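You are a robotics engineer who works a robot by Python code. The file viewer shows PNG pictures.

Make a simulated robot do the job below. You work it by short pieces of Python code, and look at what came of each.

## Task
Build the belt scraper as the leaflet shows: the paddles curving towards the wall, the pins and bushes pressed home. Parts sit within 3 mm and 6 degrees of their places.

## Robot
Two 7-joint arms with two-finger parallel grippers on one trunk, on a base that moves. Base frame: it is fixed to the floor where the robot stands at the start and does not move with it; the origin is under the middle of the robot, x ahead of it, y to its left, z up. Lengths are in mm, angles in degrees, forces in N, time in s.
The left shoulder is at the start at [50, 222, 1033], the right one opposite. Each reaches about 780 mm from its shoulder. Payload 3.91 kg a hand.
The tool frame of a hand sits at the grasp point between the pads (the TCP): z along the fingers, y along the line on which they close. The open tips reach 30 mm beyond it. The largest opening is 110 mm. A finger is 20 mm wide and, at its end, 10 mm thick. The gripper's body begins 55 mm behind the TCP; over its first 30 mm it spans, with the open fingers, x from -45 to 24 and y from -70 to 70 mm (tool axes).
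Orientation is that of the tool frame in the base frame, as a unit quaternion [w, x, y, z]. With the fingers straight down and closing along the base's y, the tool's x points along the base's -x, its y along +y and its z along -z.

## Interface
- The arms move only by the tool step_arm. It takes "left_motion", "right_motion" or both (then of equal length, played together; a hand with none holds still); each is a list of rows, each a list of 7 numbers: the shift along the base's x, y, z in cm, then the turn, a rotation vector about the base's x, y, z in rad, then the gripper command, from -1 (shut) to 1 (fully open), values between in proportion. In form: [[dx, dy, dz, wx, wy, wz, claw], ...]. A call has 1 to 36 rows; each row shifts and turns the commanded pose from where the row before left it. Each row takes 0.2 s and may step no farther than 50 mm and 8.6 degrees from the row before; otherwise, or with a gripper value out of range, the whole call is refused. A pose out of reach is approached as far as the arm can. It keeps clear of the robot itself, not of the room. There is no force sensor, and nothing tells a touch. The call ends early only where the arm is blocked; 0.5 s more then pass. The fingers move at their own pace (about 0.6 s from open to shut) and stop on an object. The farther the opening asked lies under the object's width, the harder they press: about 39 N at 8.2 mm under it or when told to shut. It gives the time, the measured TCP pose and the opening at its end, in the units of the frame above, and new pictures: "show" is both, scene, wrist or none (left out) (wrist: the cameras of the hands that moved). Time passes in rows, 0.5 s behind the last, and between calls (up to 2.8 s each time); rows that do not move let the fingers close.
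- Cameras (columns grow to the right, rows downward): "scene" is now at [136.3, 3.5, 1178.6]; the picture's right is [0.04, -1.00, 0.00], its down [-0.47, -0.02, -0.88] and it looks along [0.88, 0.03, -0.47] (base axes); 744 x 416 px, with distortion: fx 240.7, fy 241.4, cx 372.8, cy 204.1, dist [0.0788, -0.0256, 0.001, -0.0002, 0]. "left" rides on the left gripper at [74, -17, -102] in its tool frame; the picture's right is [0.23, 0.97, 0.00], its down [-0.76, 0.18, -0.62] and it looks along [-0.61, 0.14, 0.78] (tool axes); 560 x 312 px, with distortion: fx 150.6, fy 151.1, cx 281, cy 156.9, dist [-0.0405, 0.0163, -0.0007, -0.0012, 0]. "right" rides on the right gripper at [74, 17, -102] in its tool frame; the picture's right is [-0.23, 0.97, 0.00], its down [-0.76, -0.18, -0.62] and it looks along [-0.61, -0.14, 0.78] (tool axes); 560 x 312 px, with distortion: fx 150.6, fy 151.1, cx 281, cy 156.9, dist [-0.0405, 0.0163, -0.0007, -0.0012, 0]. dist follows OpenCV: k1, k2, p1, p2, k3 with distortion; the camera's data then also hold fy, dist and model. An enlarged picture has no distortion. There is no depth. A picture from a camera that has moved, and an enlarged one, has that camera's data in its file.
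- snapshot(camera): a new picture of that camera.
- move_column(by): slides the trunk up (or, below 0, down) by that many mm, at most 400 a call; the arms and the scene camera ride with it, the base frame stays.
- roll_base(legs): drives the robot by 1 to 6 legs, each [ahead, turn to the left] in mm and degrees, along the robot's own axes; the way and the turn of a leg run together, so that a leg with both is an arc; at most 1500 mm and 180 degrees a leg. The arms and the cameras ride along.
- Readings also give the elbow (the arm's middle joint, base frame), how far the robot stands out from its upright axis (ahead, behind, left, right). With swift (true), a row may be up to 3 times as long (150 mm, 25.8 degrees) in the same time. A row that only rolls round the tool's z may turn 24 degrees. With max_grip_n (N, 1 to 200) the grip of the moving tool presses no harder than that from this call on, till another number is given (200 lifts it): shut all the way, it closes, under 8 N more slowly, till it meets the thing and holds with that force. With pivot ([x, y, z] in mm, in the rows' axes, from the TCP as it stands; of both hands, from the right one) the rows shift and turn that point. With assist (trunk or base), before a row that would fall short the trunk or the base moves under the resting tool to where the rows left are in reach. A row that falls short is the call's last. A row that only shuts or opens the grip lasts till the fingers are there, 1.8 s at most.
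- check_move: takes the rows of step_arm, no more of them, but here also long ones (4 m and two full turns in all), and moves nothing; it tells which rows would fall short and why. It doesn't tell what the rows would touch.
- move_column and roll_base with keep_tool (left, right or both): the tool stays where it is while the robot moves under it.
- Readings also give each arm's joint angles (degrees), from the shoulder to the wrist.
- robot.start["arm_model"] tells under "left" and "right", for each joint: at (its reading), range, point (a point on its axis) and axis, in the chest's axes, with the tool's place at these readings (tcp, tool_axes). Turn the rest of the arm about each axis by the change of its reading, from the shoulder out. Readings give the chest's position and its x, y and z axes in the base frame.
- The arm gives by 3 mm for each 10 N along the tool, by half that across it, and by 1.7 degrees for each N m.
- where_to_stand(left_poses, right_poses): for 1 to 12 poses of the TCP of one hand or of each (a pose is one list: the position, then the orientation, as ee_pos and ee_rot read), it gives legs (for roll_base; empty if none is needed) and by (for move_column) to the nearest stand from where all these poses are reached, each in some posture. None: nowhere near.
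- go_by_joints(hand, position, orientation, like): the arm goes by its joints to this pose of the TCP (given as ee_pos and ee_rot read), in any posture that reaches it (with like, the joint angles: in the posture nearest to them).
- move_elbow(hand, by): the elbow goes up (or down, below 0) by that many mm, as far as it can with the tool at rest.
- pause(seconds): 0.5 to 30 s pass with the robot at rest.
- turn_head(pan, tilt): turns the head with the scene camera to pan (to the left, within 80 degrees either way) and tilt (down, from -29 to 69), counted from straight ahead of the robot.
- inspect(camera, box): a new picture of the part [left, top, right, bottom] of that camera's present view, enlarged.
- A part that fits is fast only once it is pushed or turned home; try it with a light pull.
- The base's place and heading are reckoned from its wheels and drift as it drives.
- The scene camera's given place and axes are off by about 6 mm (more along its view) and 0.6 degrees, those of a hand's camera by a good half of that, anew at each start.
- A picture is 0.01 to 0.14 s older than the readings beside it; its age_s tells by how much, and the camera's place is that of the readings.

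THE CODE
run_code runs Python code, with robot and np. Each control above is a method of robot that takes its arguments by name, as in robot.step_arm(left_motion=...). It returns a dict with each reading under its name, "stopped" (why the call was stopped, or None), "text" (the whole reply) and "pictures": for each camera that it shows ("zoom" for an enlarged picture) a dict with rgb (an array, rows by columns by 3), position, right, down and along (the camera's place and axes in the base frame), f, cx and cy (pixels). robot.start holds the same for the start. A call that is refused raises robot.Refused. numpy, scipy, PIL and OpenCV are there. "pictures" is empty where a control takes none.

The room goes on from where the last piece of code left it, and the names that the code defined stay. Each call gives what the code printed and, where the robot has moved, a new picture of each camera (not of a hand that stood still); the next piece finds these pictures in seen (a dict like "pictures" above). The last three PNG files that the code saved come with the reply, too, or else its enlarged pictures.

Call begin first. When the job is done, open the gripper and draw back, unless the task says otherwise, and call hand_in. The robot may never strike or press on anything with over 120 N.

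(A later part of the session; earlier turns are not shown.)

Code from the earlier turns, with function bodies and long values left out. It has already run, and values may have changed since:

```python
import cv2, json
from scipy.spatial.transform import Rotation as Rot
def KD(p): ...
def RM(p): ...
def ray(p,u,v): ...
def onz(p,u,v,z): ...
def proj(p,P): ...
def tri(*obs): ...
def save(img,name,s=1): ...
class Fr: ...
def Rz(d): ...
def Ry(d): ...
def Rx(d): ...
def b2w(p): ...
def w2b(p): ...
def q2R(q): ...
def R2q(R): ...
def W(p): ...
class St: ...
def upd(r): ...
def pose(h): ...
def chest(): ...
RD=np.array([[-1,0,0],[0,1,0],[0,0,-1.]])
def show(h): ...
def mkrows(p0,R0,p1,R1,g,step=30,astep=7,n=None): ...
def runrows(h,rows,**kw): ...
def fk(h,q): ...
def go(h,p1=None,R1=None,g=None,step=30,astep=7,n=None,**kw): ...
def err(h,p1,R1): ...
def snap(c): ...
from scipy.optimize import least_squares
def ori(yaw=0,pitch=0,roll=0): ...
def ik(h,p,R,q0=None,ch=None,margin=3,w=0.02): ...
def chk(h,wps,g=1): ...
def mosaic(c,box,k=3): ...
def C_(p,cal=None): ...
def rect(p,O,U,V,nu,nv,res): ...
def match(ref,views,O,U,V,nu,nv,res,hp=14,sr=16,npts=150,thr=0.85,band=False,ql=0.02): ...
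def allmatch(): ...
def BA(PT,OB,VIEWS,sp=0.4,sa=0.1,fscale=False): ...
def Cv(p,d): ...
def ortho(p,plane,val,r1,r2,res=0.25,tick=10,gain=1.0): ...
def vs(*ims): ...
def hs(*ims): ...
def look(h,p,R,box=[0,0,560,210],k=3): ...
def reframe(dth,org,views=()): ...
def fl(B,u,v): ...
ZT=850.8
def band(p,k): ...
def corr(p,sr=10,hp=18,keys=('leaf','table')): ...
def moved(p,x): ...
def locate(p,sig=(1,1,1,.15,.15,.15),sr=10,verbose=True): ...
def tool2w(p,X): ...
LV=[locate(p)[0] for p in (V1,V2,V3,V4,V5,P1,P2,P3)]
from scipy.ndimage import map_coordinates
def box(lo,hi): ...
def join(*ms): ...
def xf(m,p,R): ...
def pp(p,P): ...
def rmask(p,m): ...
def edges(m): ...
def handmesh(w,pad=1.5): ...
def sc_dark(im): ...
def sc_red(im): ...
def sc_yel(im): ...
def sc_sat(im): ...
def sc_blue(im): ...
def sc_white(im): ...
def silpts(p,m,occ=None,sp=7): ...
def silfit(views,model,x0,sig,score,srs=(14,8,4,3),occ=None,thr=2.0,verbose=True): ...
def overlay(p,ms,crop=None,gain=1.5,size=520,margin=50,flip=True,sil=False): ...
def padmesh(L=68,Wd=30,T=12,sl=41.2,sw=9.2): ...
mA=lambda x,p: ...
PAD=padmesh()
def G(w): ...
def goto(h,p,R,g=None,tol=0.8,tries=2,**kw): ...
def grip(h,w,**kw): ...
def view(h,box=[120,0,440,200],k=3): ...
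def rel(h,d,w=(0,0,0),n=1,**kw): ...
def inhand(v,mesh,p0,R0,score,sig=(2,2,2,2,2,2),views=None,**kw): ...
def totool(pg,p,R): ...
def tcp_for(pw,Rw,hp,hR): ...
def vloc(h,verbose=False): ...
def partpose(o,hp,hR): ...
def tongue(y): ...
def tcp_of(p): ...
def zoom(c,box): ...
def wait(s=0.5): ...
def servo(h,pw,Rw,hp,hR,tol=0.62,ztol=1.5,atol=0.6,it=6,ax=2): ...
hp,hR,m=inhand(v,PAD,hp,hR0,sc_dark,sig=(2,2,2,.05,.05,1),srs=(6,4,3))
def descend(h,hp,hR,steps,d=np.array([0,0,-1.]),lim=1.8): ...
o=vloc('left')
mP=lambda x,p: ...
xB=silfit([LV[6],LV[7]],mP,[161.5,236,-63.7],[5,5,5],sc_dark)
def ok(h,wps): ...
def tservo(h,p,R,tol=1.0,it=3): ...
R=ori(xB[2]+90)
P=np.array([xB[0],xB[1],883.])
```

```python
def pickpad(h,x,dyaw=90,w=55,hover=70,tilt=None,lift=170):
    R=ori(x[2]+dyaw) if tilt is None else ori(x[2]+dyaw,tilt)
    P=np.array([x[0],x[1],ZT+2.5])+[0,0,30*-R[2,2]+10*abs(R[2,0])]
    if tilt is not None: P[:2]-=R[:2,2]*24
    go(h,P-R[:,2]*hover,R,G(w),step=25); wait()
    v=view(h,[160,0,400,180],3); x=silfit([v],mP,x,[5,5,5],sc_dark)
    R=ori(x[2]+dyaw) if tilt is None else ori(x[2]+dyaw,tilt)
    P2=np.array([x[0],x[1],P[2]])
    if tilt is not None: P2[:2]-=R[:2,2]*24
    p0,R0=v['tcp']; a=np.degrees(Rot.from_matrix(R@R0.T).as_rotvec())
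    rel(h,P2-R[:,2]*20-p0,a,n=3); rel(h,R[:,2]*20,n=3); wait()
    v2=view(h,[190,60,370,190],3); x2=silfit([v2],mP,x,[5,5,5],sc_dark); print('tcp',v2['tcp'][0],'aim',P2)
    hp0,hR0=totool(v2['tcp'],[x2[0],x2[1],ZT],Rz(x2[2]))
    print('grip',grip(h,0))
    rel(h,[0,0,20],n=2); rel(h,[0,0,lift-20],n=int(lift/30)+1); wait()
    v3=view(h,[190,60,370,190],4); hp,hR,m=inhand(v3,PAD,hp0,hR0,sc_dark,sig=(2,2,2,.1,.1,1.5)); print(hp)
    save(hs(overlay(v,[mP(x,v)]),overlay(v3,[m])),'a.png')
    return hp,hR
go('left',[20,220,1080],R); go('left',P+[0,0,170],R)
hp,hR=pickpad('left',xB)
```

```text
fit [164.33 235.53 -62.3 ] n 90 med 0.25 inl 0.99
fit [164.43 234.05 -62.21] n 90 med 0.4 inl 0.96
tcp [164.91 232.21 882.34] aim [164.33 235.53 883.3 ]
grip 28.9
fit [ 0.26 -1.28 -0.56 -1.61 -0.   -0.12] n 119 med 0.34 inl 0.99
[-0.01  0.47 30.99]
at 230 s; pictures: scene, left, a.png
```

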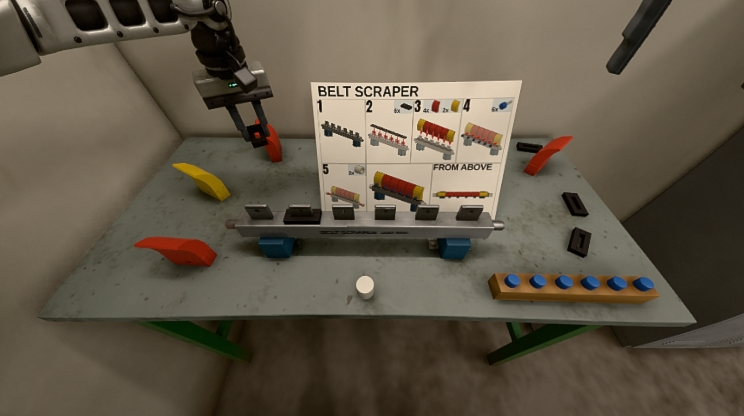

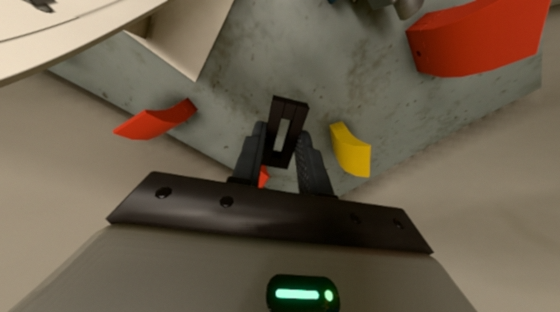

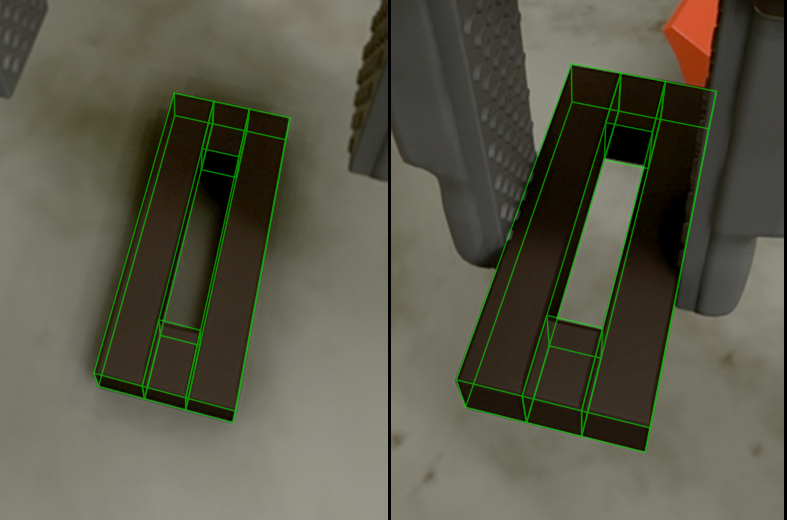

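```python
import inspect as _i
def silfit(views,model,x0,sig,score,srs=(14,8,4,3),occ=None,thr=2.0,verbose=True,xinit=None):
    x0=np.array(x0,float); x=x0.copy() if xinit is None else np.array(xinit,float); sig=np.array(sig,float); S=[cv2.GaussianBlur(score(np.asarray(p['rgb']).astype(np.float32)),(0,0),1.0) for p in views]
    OC=[]
    for p in views:
        ms=list(occ or [])
        if 'tcp' in p and 'w' in p: ms.append(xf(handmesh(p['w']),*p['tcp']))
        OC.append(rmask(p,join(*ms)) if ms else None)
    for sr in srs:
        D=[]
        for p,s,oc in zip(views,S,OC):
            m=model(x,p); e=silpts(p,m,oc)
            if len(e)==0: continue
            I,J,t,n=e[:,0].astype(int),e[:,1].astype(int),e[:,2:3],e[:,3:]; c=pp(p,m[0][I]*(1-t)+m[0][J]*t)
            ts=np.arange(-sr-1,sr+1.01,0.5); q=c[:,None]+ts[None,:,None]*n[:,None]
            v=map_coordinates(s,[q[...,1],q[...,0]],order=1,mode='nearest'); g=v[:,:-4]-v[:,4:]; k=g.argmax(1); gm=g.max(1); ok_=(gm>thr)&(k>0)&(k<g.shape[1]-1)
            kk=np.clip(k,1,g.shape[1]-2); r_=np.arange(len(k)); a,b,cc=g[r_,kk-1],g[r_,kk],g[r_,kk+1]; off=ts[2:-2][kk]+0.5*(a-cc)/(2*(a-2*b+cc)-1e-9)
            D.append((p,I[ok_],J[ok_],t[ok_],n[ok_],(c+off[:,None]*n)[ok_]))
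        def raw(x):
            o=[]
            for p,I,J,t,n,tg in D:
                m=model(x,p); o.append(((pp(p,m[0][I]*(1-t)+m[0][J]*t)-tg)*n).sum(1))
            return np.concatenate(o)
        fs=max(0.7,sr/4)
        def res(x):
            r=raw(x)-x[-1]*0 if False else raw(x); return np.r_[np.sign(r)*fs*np.sqrt(np.log1p((r/fs)**2)),(x-x0)/sig*1.5]
        x=least_squares(res,x,x_scale=np.minimum(sig,1)).x
    r=raw(x); silfit.q=(len(r),(np.abs(r)<1.5).mean())
    if verbose: print('fit',x,'n',len(r),'med',np.median(np.abs(r)).round(2),'bias',np.median(r).round(2),'inl',(np.abs(r)<1.5).mean().round(2))
    return x
def level(hR):
    "drop the tilt: keep only the turn about the tool z"
    a=np.degrees(np.arctan2(hR[1,1],hR[0,1])); best=None
    return Rz(a-90)@RD
def padhover(h,y,hp,hR,yawp=0):
    Rw=Rz(yawp); pt,Rt=tcp_for([0.1,y,1015],Rw,hp,hR)
    go(h,pt+[0,0,20],Rt); wait()
    v=view(h,[190,60,370,190],4); hp,hR,m=inhand(v,PAD,hp,hR,sc_dark,sig=(1,1,1,.1,.1,.5),srs=(6,4,3)); print(hp)
    servo(h,[0.1,y,1003],Rw,hp,hR,tol=1.5,ztol=3,it=1)
    o=servo(h,[0.1,y,995.5],Rw,hp,hR)
    s=C_(snap('scene')); c=proj(s,[0,y,995])[0]; s=view('scene',[c[0]-50,c[1]-30,c[0]+50,c[1]+30],5)
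    ms=[xf(PAD,*partpose(o,hp,hR)),tongue(y)]
    save(hs(overlay(o,ms,size=600,margin=70),overlay(s,ms,size=600,margin=90)),'a.png')
    return hp,hR
def snap(c):
    r=robot.snapshot(camera=c); p=W(r['pictures'][c]); p['cam']=c
    if c!='scene': p['tcp']=tcp_of(p)
    return p
hR=level(hR); print(tcp_for([0,200,1015],np.eye(3),hp,hR))
hp,hR=padhover('left',200,hp,hR)
```

```text
(array([   0.47,  199.99, 1045.99]), array([[-0., -1.,  0.],
       [-1.,  0.,  0.],
       [ 0.,  0., -1.]]))
fit [-0.1  -0.19  0.27 -0.03  0.01  0.19] n 119 med 0.52 bias 0.46 inl 0.93
[-0.11  0.28 31.26]
 servo e [  0.13  -2.25 -32.7 ] a [-0.01  0.2   0.41]
 servo e [1.06 0.98 0.42] a [-0.02  0.23  0.44]
 servo e [ 0.97  0.94 -7.16] a [-0.03  0.23  0.41]
 servo e [-0.01 -0.13 -1.08] a [-0.02  0.22  0.42]
at 236 s; pictures: scene, left, a.png
```

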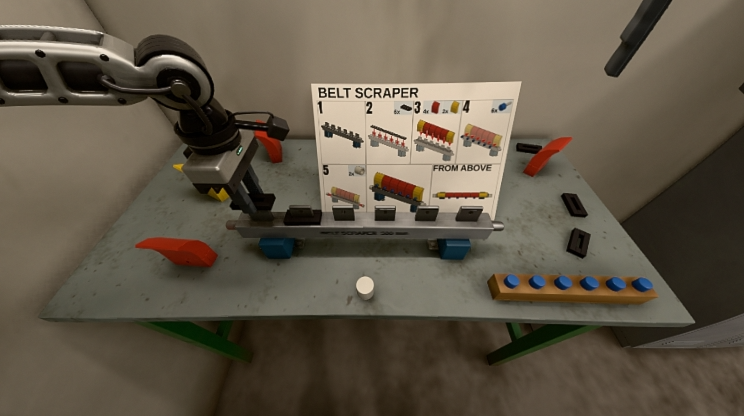

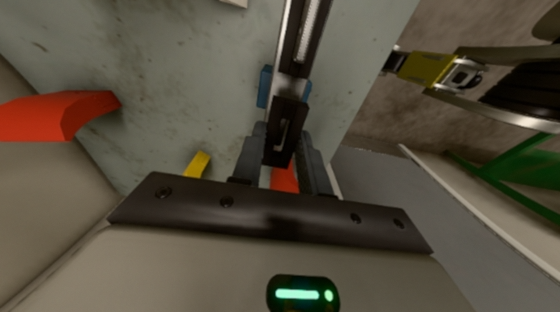

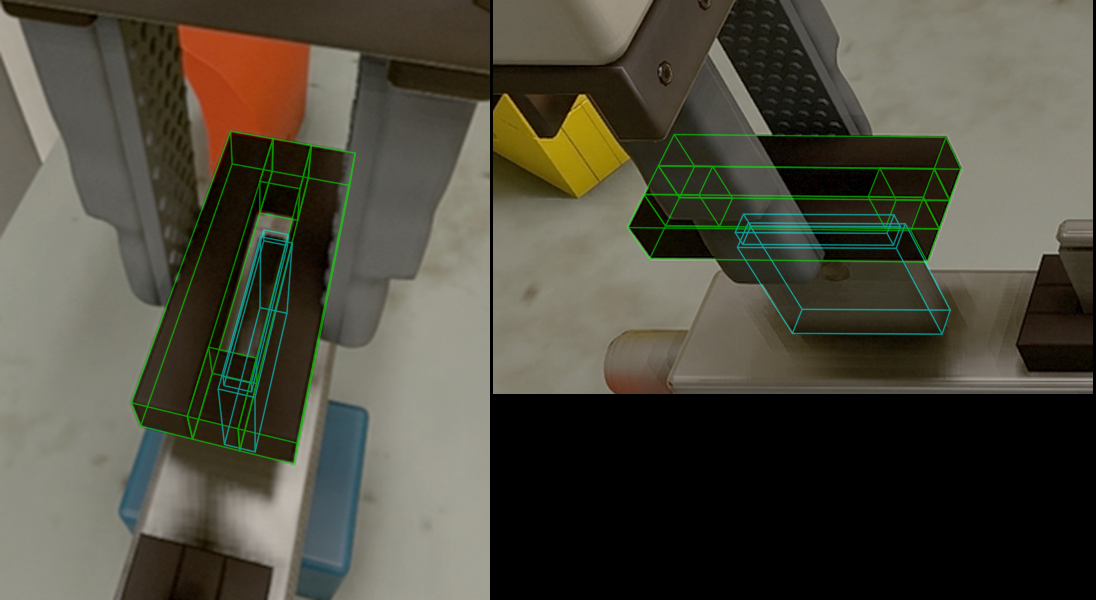

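```python
def padseat(h,y,hp,hR,zrel=952.3,w=45):
    o,k=descend(h,hp,hR,[6,4,5])
    if not k: return False
    z=partpose(o,hp,hR)[0][2]-zrel
    o,k=descend(h,hp,hR,[z/2,z/2])
    if not k: return False
    print(grip(h,w)); rel(h,[0,0,75],n=4); wait(); o=vloc(h)
    s=C_(snap('scene')); c=proj(s,[0,y,965])[0]; s=view('scene',[c[0]-50,c[1]-30,c[0]+50,c[1]+30],5)
    ms=[xf(PAD,[0.1,y,951.5],np.eye(3)),tongue(y)]
    save(hs(overlay(o,ms,size=500,margin=70),overlay(s,ms,size=500,margin=90)),'a.png'); return True
if padseat('left',200,hp,hR):
    go('left',[-30,260,1200],ori(40))
    Q1=look('right',[60,-480,1080],ori(-10,0),[100,0,460,200],3); Q1,_=locate(Q1)
    save(ortho(Q1,'z',863,[-600,-400],[-40,220],0.4,20),'b.png')
```

```text
step 6 [ -0.41 200.25 989.85] lag -0.8 w 28.9
 step 4 [ -0.55 200.38 985.15] lag -1.5 w 28.9
 step 5 [ -0.14 200.48 980.85] lag -0.8 w 28.9
 step 14.272680964360461 [ -0.71 199.49 965.86] lag -0.8 w 28.9
 step 14.272680964360461 [  0.27 200.13 951.67] lag -0.7 w 28.9
44.9
locate n 65 res 0.27 cam [ 0.61  1.17 -1.15 -0.08  0.01  0.01] tcp [ 0.59  1.03 -1.12]
at 251 s; pictures: scene, right, left, a.png, b.png
```

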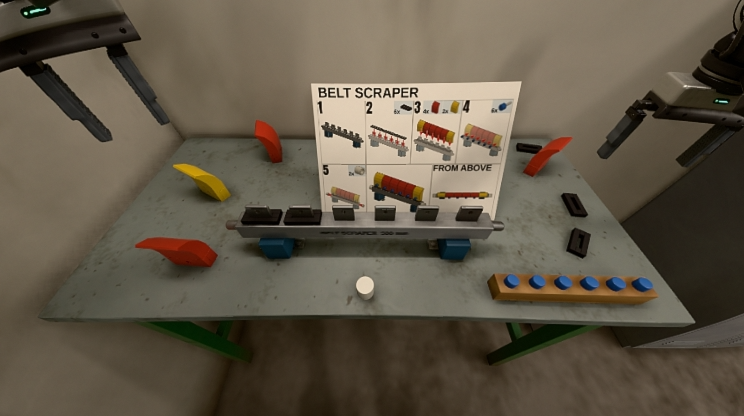

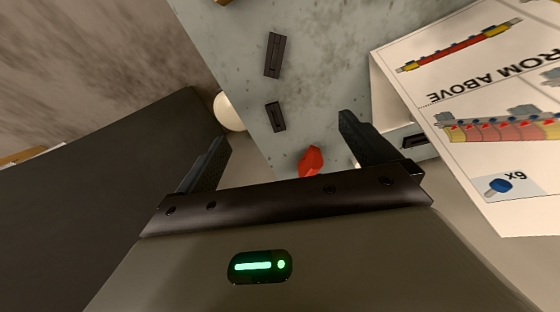

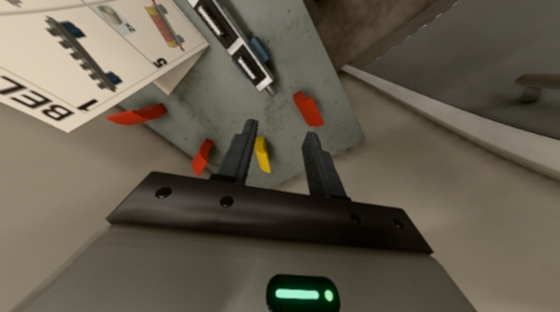

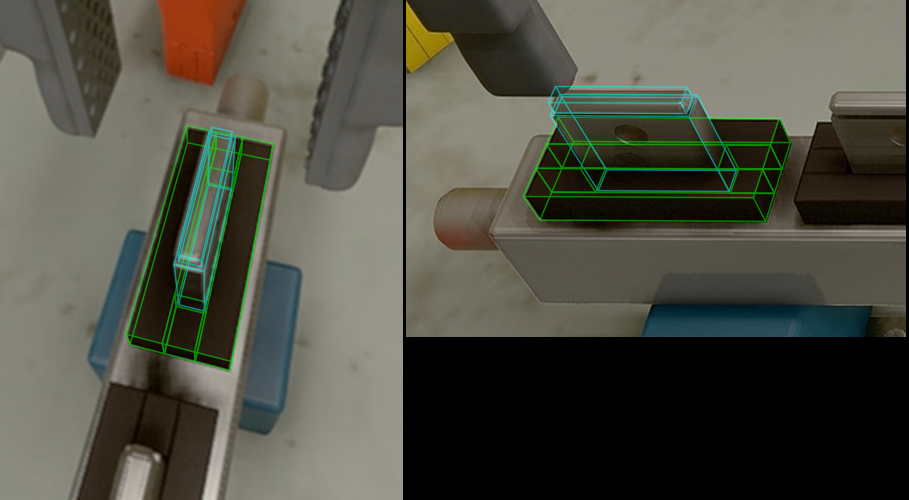

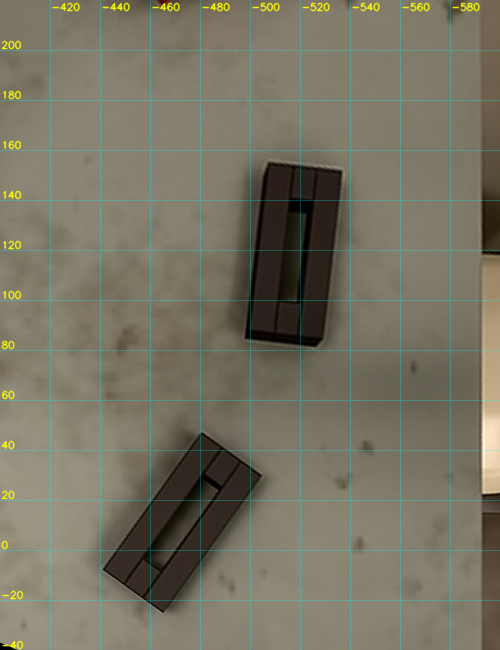

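```python
xC=silfit([Q1],mP,[11,-473,54.7],[5,5,5],sc_dark); xD=silfit([Q1],mP,[119,-518,84],[5,5,5],sc_dark)
R=ori(xC[2]-90);P=np.array([xC[0],xC[1],883.])
if ok('right',[(P+[0,0,150],R),(P,R)]):
    go('right',P+[0,0,150],R)
    hp,hR=pickpad('right',xC,dyaw=-90); hR=level(hR); print(tcp_for([0,40,1015],np.eye(3),hp,hR))
```

```text
fit [  11.24 -472.61   54.36] n 114 med 0.53 bias -0.53 inl 0.85
fit [ 120.3  -518.19   83.4 ] n 41 med 0.15 bias -0.1 inl 1.0
fit [  10.6  -473.93   54.32] n 95 med 0.25 bias -0.2 inl 1.0
fit [  12.23 -473.68   54.11] n 93 med 0.81 bias -0.66 inl 0.8
tcp [  12.37 -473.11  884.57] aim [  10.6  -473.93  883.3 ]
grip 28.7
fit [ 0.53  0.47 -1.89  0.04 -0.   -0.1 ] n 113 med 0.28 bias 0.21 inl 1.0
[ 0.15 -0.22 31.88]
(array([   0.22,   39.85, 1046.88]), array([[-0.,  1.,  0.],
       [ 1.,  0.,  0.],
       [ 0.,  0., -1.]]))
at 261 s; pictures: scene, right, a.png
```

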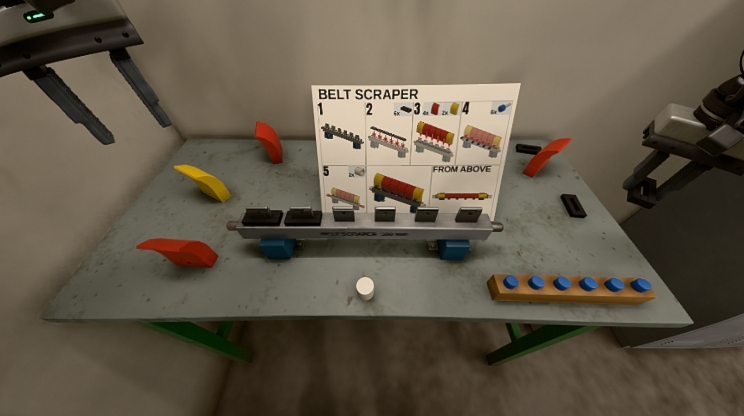

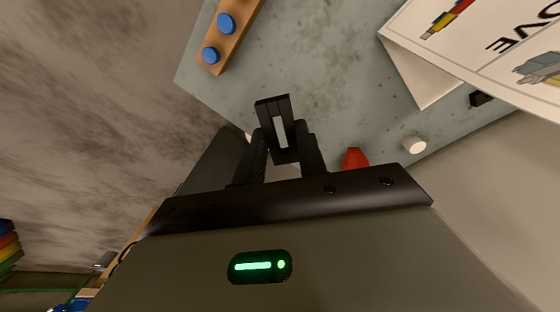

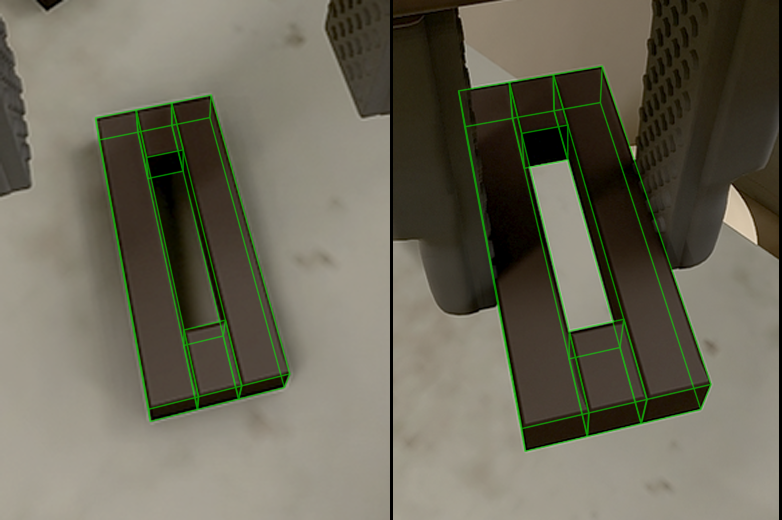

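```python
go('right',[0,-300,1080],ori(-70))
if ok('right',[([0,40,1067],ori(-90)),([0,40,983],ori(-90))]):
    hp,hR=padhover('right',40,hp,hR)
```

```text
fit [-0.06 -0.01  0.03  0.03 -0.01  0.01] n 113 med 0.49 bias 0.34 inl 1.0
[ 0.1  -0.24 31.91]
 servo e [  2.15  -1.8  -30.89] a [-0.11 -0.01 -0.42]
 servo e [-0.52  0.05 -0.04] a [-0.07 -0.04 -0.38]
 servo e [-0.49  0.06 -7.65] a [-0.07 -0.01 -0.4 ]
 servo e [-0.56  0.26 -0.09] a [-0.08 -0.06 -0.39]
at 270 s; pictures: scene, right, a.png
```

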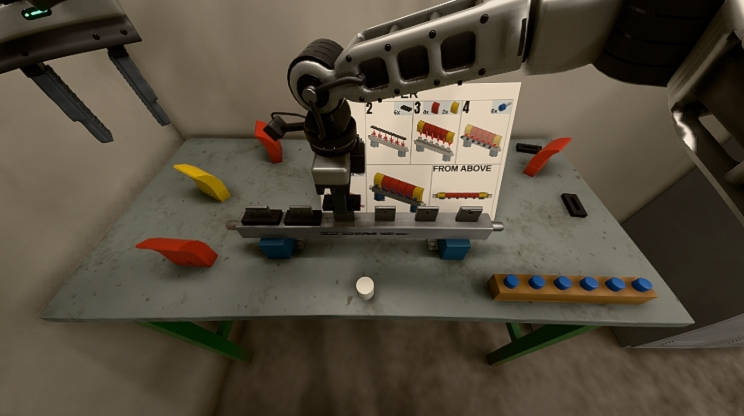

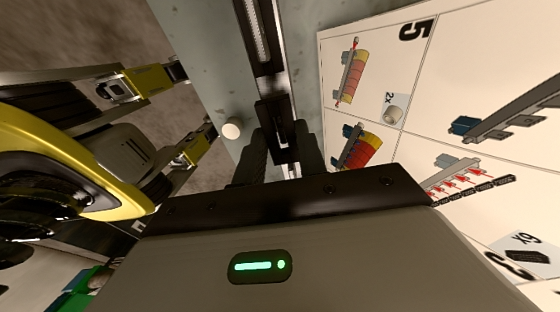

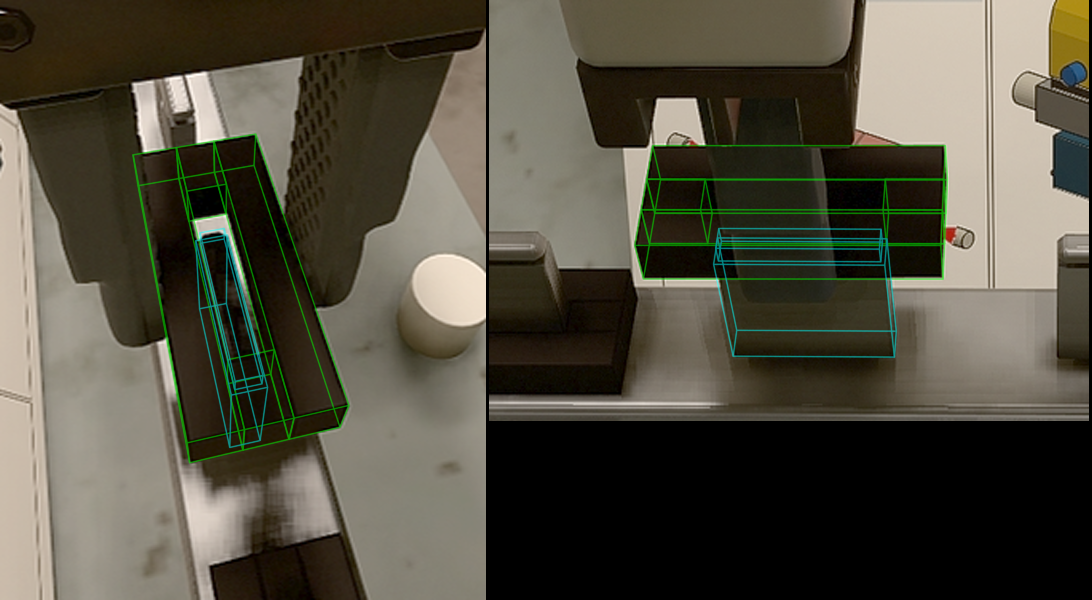

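```python
if padseat('right',40,hp,hR):
    H1=view('right',[0,0,280,250],2.4)
    go('right',[-40,-150,1080],ori(-90)); wait(); H2=view('right',[0,0,280,250],2.4)
    go('right',[-60,-300,1080],ori(-150)); wait(); H3=view('right',[0,0,560,220],2)
    save(hs(H1['rgb'],H2['rgb']),'b.png'); save(H3['rgb'],'c.png'); print(chest()[0])
```

```text
step 6 [  0.71  39.36 988.62] lag -1.0 w 28.7
 step 4 [  0.61  40.04 984.55] lag -1.0 w 28.7
 step 5 [  0.56  39.88 980.62] lag 0.0 w 28.7
 step 14.160838793546475 [  0.62  40.32 966.6 ] lag 0.0 w 28.7
 step 14.160838793546475 [  0.66  40.47 952.39] lag -0.0 w 28.7
44.6
[-410.71  -15.99 1234.8 ]
at 285 s; pictures: scene, right, a.png, b.png, c.png
```

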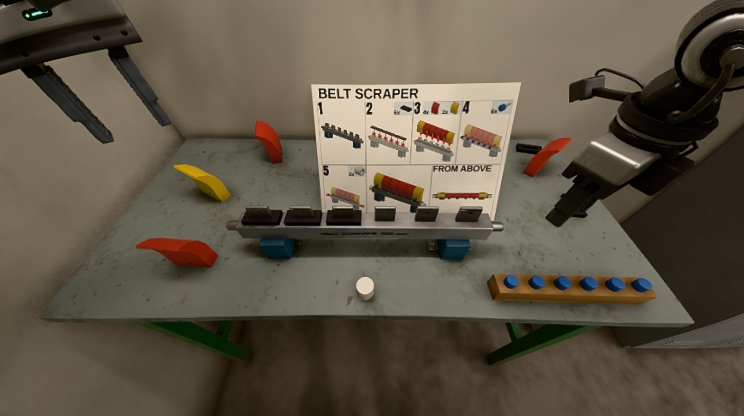

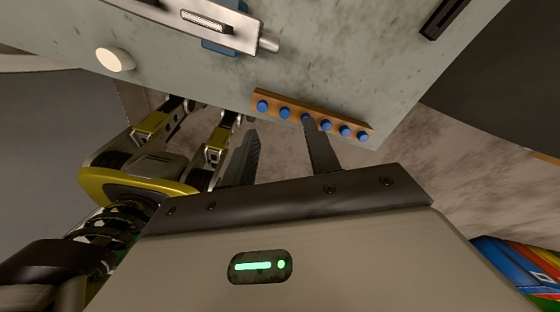

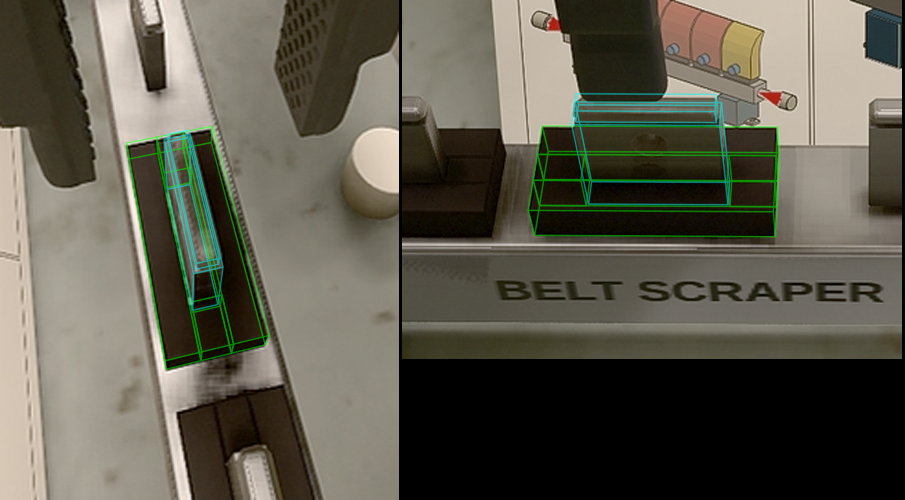

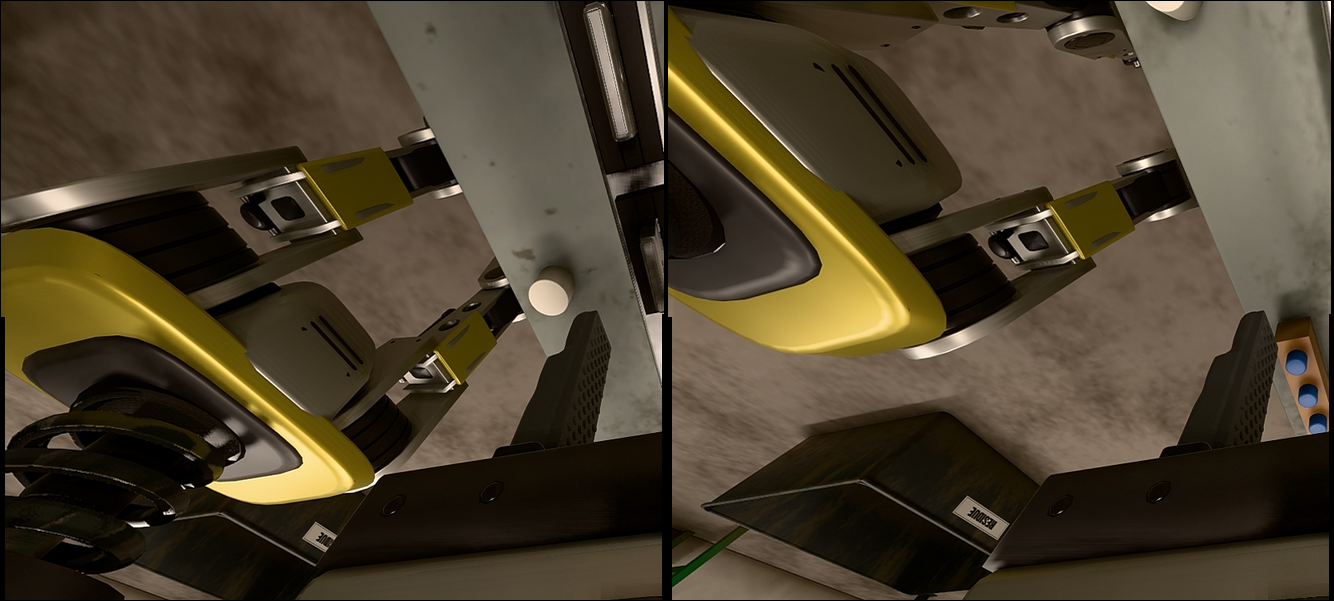

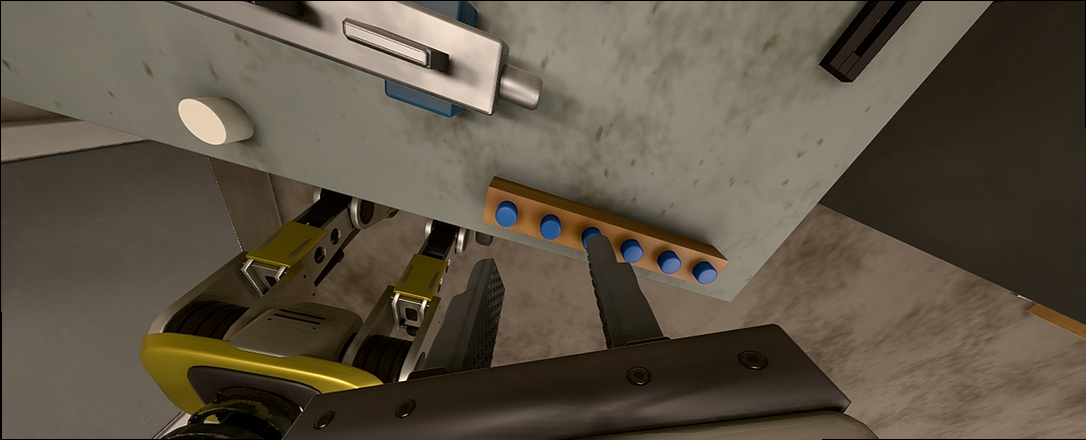

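```python
o2=H1['rgb'].shape[1]+3; c=chest()[0]*[1,1,0]
for n,a,b in [('vent',(352,375),(900-o2,165)),('thigh cover top',(455,383),(1083-o2,259)),('thigh cover bottom',(497,343),(1133-o2,222)),('hip corner',(374,478),(944-o2,325)),('plate',(301,463),(820-o2,268))]:
    X,e=tri((H1,*a),(H2,*b)); print(n,X-c,e)
print('knee',tri((H2,1160-o2,190),(H3,441,236))[0]-c, 'hip left',tri((H1,70,232),(H3,143,342)))
def P7(p,R): return [*map(float,w2b(p)),*R2q(Rz(Fr.th)@R)]
for nm,ps in dict(E=[([347,-501,883],ori(-20,25))],Ev=[([347,-501,883],ori(-20,0))],F=[([345,-205,883],ori(-90,0))],bush=[([320,-357,890],ori(0,0))]).items():
    r=robot.where_to_stand(right_poses=[P7(*a) for a in ps]); print(nm,r['text'])
```

```text
vent [ 58.71 -30.02 868.99] [2.0, 2.0]
thigh cover top [  36.93 -153.85  727.97] [1.7, 1.7]
thigh cover bottom [  85.15 -138.88  651.29] [0.8, 0.8]
hip corner [  34.37 -138.7   918.74] [1.7, 1.7]
plate [ 21.76 -74.78 943.44] [0.9, 0.9]
knee [  97.18 -119.23  564.47] hip left (array([-379.92,  125.9 ,  921.36]), [1.6, 1.6])
E legs: [[0.0, -71.6], [237.2, 0.0], [0.0, 101.6]]
by: -100.0
Ev legs: [[0.0, -26.6], [167.7, 0.0], [0.0, 56.6]]
by: -300.0
F legs: [[150.0, 0.0], [0.0, 30.0]]
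by: -300.0
bush legs: [[0.0, -26.6], [167.7, 0.0], [0.0, 56.6]]
by: -300.0
at 285 s; pictures: scene
```

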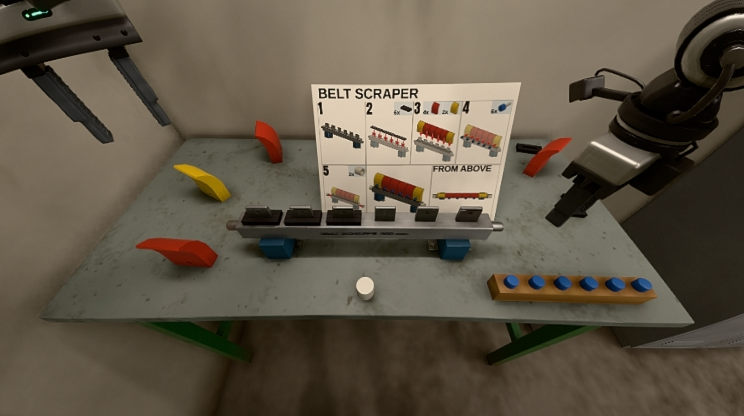

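```python
def heading():
    c,C=chest(); return np.degrees(np.arctan2(C[1,0],C[0,0]))
def relocate(verbose=True):
    for it in range(3):
        wait(); s=C_(snap('scene')); uv=proj(s,[[222,111,1117],[222,-312,1117],[-120,300,850],[-120,-450,850]])
        s=view('scene',[uv[:,0].min(),uv[:,1].min(),uv[:,0].max(),uv[:,1].max()],2)
        o,x=locate(s,sig=(15,15,1,.1,.1,2),sr=40 if it==0 else 10,verbose=verbose)
        # new = Rz(a)(old-pos)+pos+t
        a=x[5]; t=np.array([x[0],x[1],0]); pos=s['position']*[1,1,0]
        Fr.off=Rz(a)@(Fr.off-pos)+pos+t; Fr.th-=a
        if it>0 and np.abs(x[:2]).max()<0.5 and abs(a)<0.05: break
    print('chest',chest()[0],'heading',round(heading(),1))
def facehead(P,tilt=None):
    c,C=chest(); d=C.T@(np.array(P,float)-c-C@[60,0,140]); upd(robot.turn_head(pan=float(np.clip(np.degrees(np.arctan2(d[1],d[0])),-79,79)),tilt=float(tilt or np.degrees(np.arctan2(-d[2],np.hypot(d[0],d[1]))))))
go('right',[-30,-280,1150],ori(-90)); go('right',[-10,-240,1240],ori(-30))
go('left',[-20,200,1240],ori(30))
r=upd(robot.roll_base(legs=[[0,-90],[336,0],[0,120]])); print(r['text']); print(chest()[0],heading())
facehead([100,-150,950]); relocate()
```

```text
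t: 301.1
left_ee_pos: [710.5, 483.6, 1238.1]
left_ee_rot: [0.003, -0.183, 0.983, -0.004]
left_grip_width: 44.9
left_joint angles: [130.2, 49.6, -103.3, 104.1, -61.0, 100.6, -95.7]
left_elbow: [567.5, 729.0, 1364.4]
right_ee_pos: [651.9, 46.3, 1239.3]
right_ee_rot: [0.002, 0.334, 0.943, 0.0]
right_grip_width: 44.6
right_joint angles: [127.2, 49.4, -100.5, 101.5, -62.8, 102.7, -96.9]
right_elbow: [442.2, -134.4, 1359.2]
trunk travel left (down, up): [-476.0, 7.0]
robot x, y, heading: [291.4, 327.8, -9.0]
stands out: [450.0, 293.0, 504.0, 502.0]
chest position: [290.9, 328.3, 1233.9]
chest axes: [[0.9881, -0.154, 0.0], [0.154, 0.9881, -0.0002], [0.0001, 0.0002, 1.0]]
head pan, tilt: [0.0, 50.0]
[-404.  -340.1 1233.9] 29.151453072330444
locate n 277 res 0.1 cam [-0.27 -6.19 -0.4   0.02  0.01 -0.16] tcp 
locate n 305 res 0.1 cam [ 0.1   0.05 -0.32  0.02  0.03 -0.  ] tcp 
chest [-404.25 -346.12 1233.9 ] heading 29.0
at 303 s; pictures: scene, right, left, 1090_zoom.png, 1093_zoom.png, 1094_zoom.png
```

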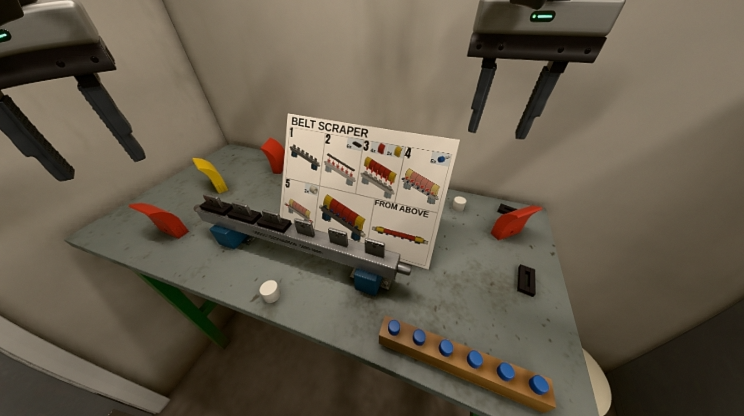

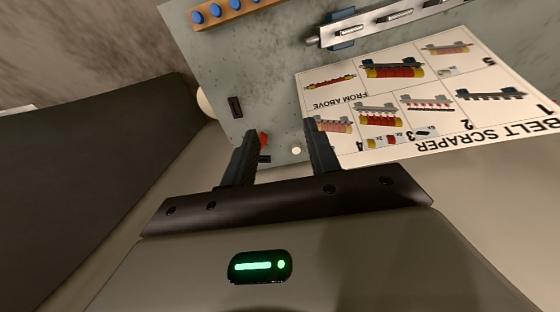

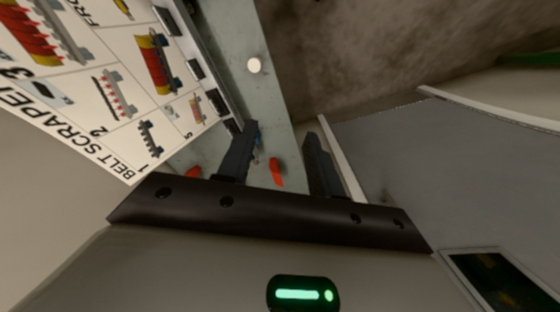

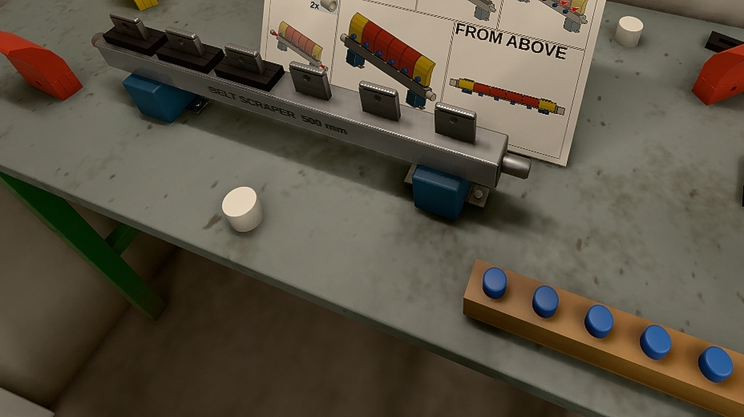

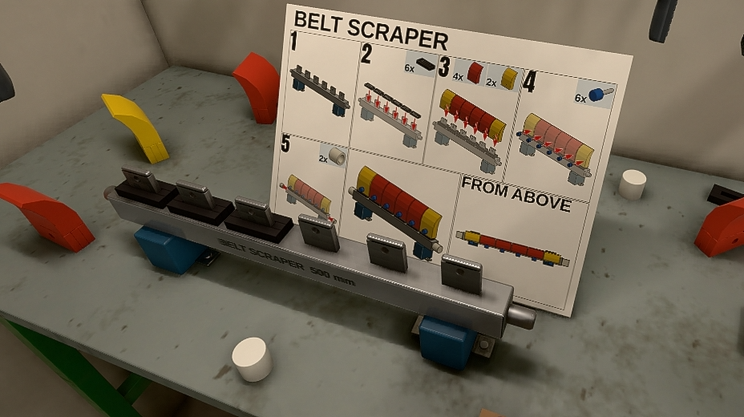

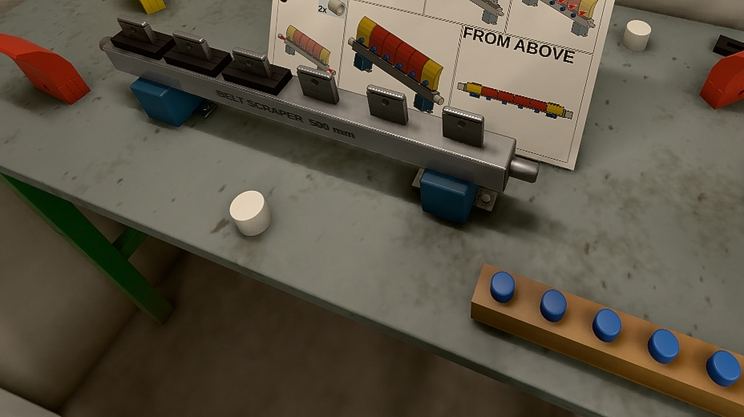

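```python
def nopic(): save(np.zeros((8,8,3)),'n.png')
r=upd(robot.roll_base(legs=[[95,0]])); facehead([100,-150,950]); relocate()
Q2=look('right',[300,-420,1130],ori(50,10),[100,0,460,200],3)
if Q2 is not None: Q2,_=locate(Q2); save(Q2['rgb'][::-1,::-1],'a.png')
else: nopic()
show('right')
```

```text
locate n 270 res 0.09 cam [ 0.74  0.52 -0.36  0.02  0.02 -0.03] tcp 
locate n 300 res 0.09 cam [-0.13 -0.01 -0.39  0.01  0.    0.  ] tcp 
chest [-320.77 -299.5  1233.  ] heading 29.0
right hand would fall short: row 1 (row 1: joint 7 at its end (1 is at the shoulder); short by 26.0 mm and 6.0 degrees; another posture of the arm reaches the last pose; with assist the robot looks for a place from which the rows are in reach)
right pos [ 137.88 -300.35 1239.6 ] z [ 0.  0. -1.] y [0.02 1.   0.  ] w 44.6 q [127.2, 49.4, -100.5, 101.5, -62.8, 102.7, -96.9] elb [  81.47 -572.76 1356.7 ]
at 307 s; pictures: scene, right, left, n.png
```

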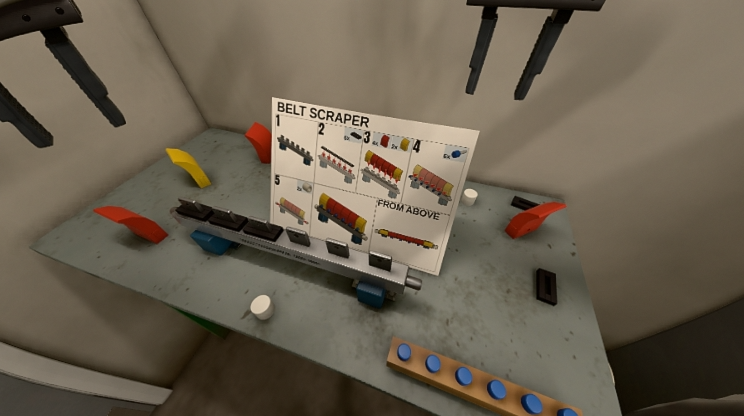

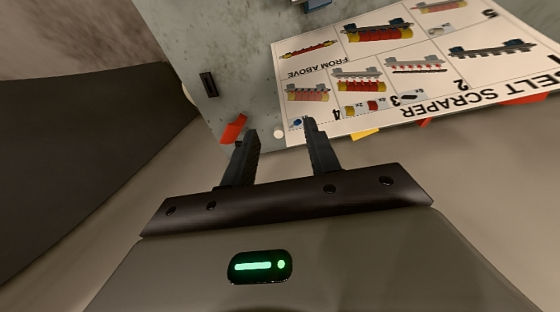

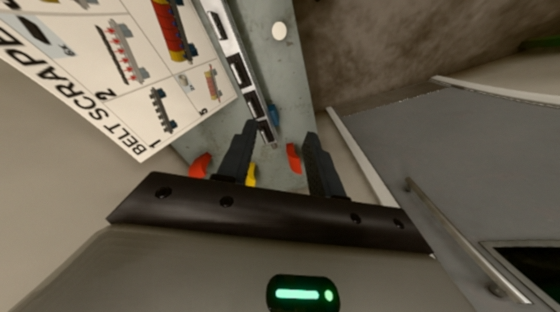

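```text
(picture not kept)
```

```python
Q2=look('right',[290,-230,1210],ori(-90,0),[60,0,500,200],3)
if Q2 is not None: Q2,_=locate(Q2)
Q3=look('right',[300,-440,1150],ori(15,0),[100,0,560,200],3)
if Q3 is not None: Q3,_=locate(Q3)
save(Q2['rgb'][::-1,::-1],'a.png'); save(Q3['rgb'][::-1,::-1],'b.png')
save(vs(ortho(Q2,'z',863,[-600,-120],[220,430],0.4,20),ortho(Q3,'z',863,[-600,-120],[220,430],0.4,20)),'c.png')
show('right')
```

```text
locate n 57 res 0.13 cam [-0.29 -0.05 -0.22  0.06  0.02 -0.05] tcp [-0.39  0.06 -0.28]
locate n 9 res 0.65 cam [-0.06  0.43 -1.32  0.16  0.03 -0.04] tcp [-0.11  0.68 -1.36]
right pos [ 299.97 -441.64 1150.3 ] z [-0.    0.01 -1.  ] y [-0.26  0.97  0.01] w 44.6 q [116.7, 61.9, -108.8, 77.1, -78.7, 97.5, -152.0] elb [  82.47 -621.99 1298.8 ]
at 314 s; pictures: scene, right, a.png, b.png, c.png
```

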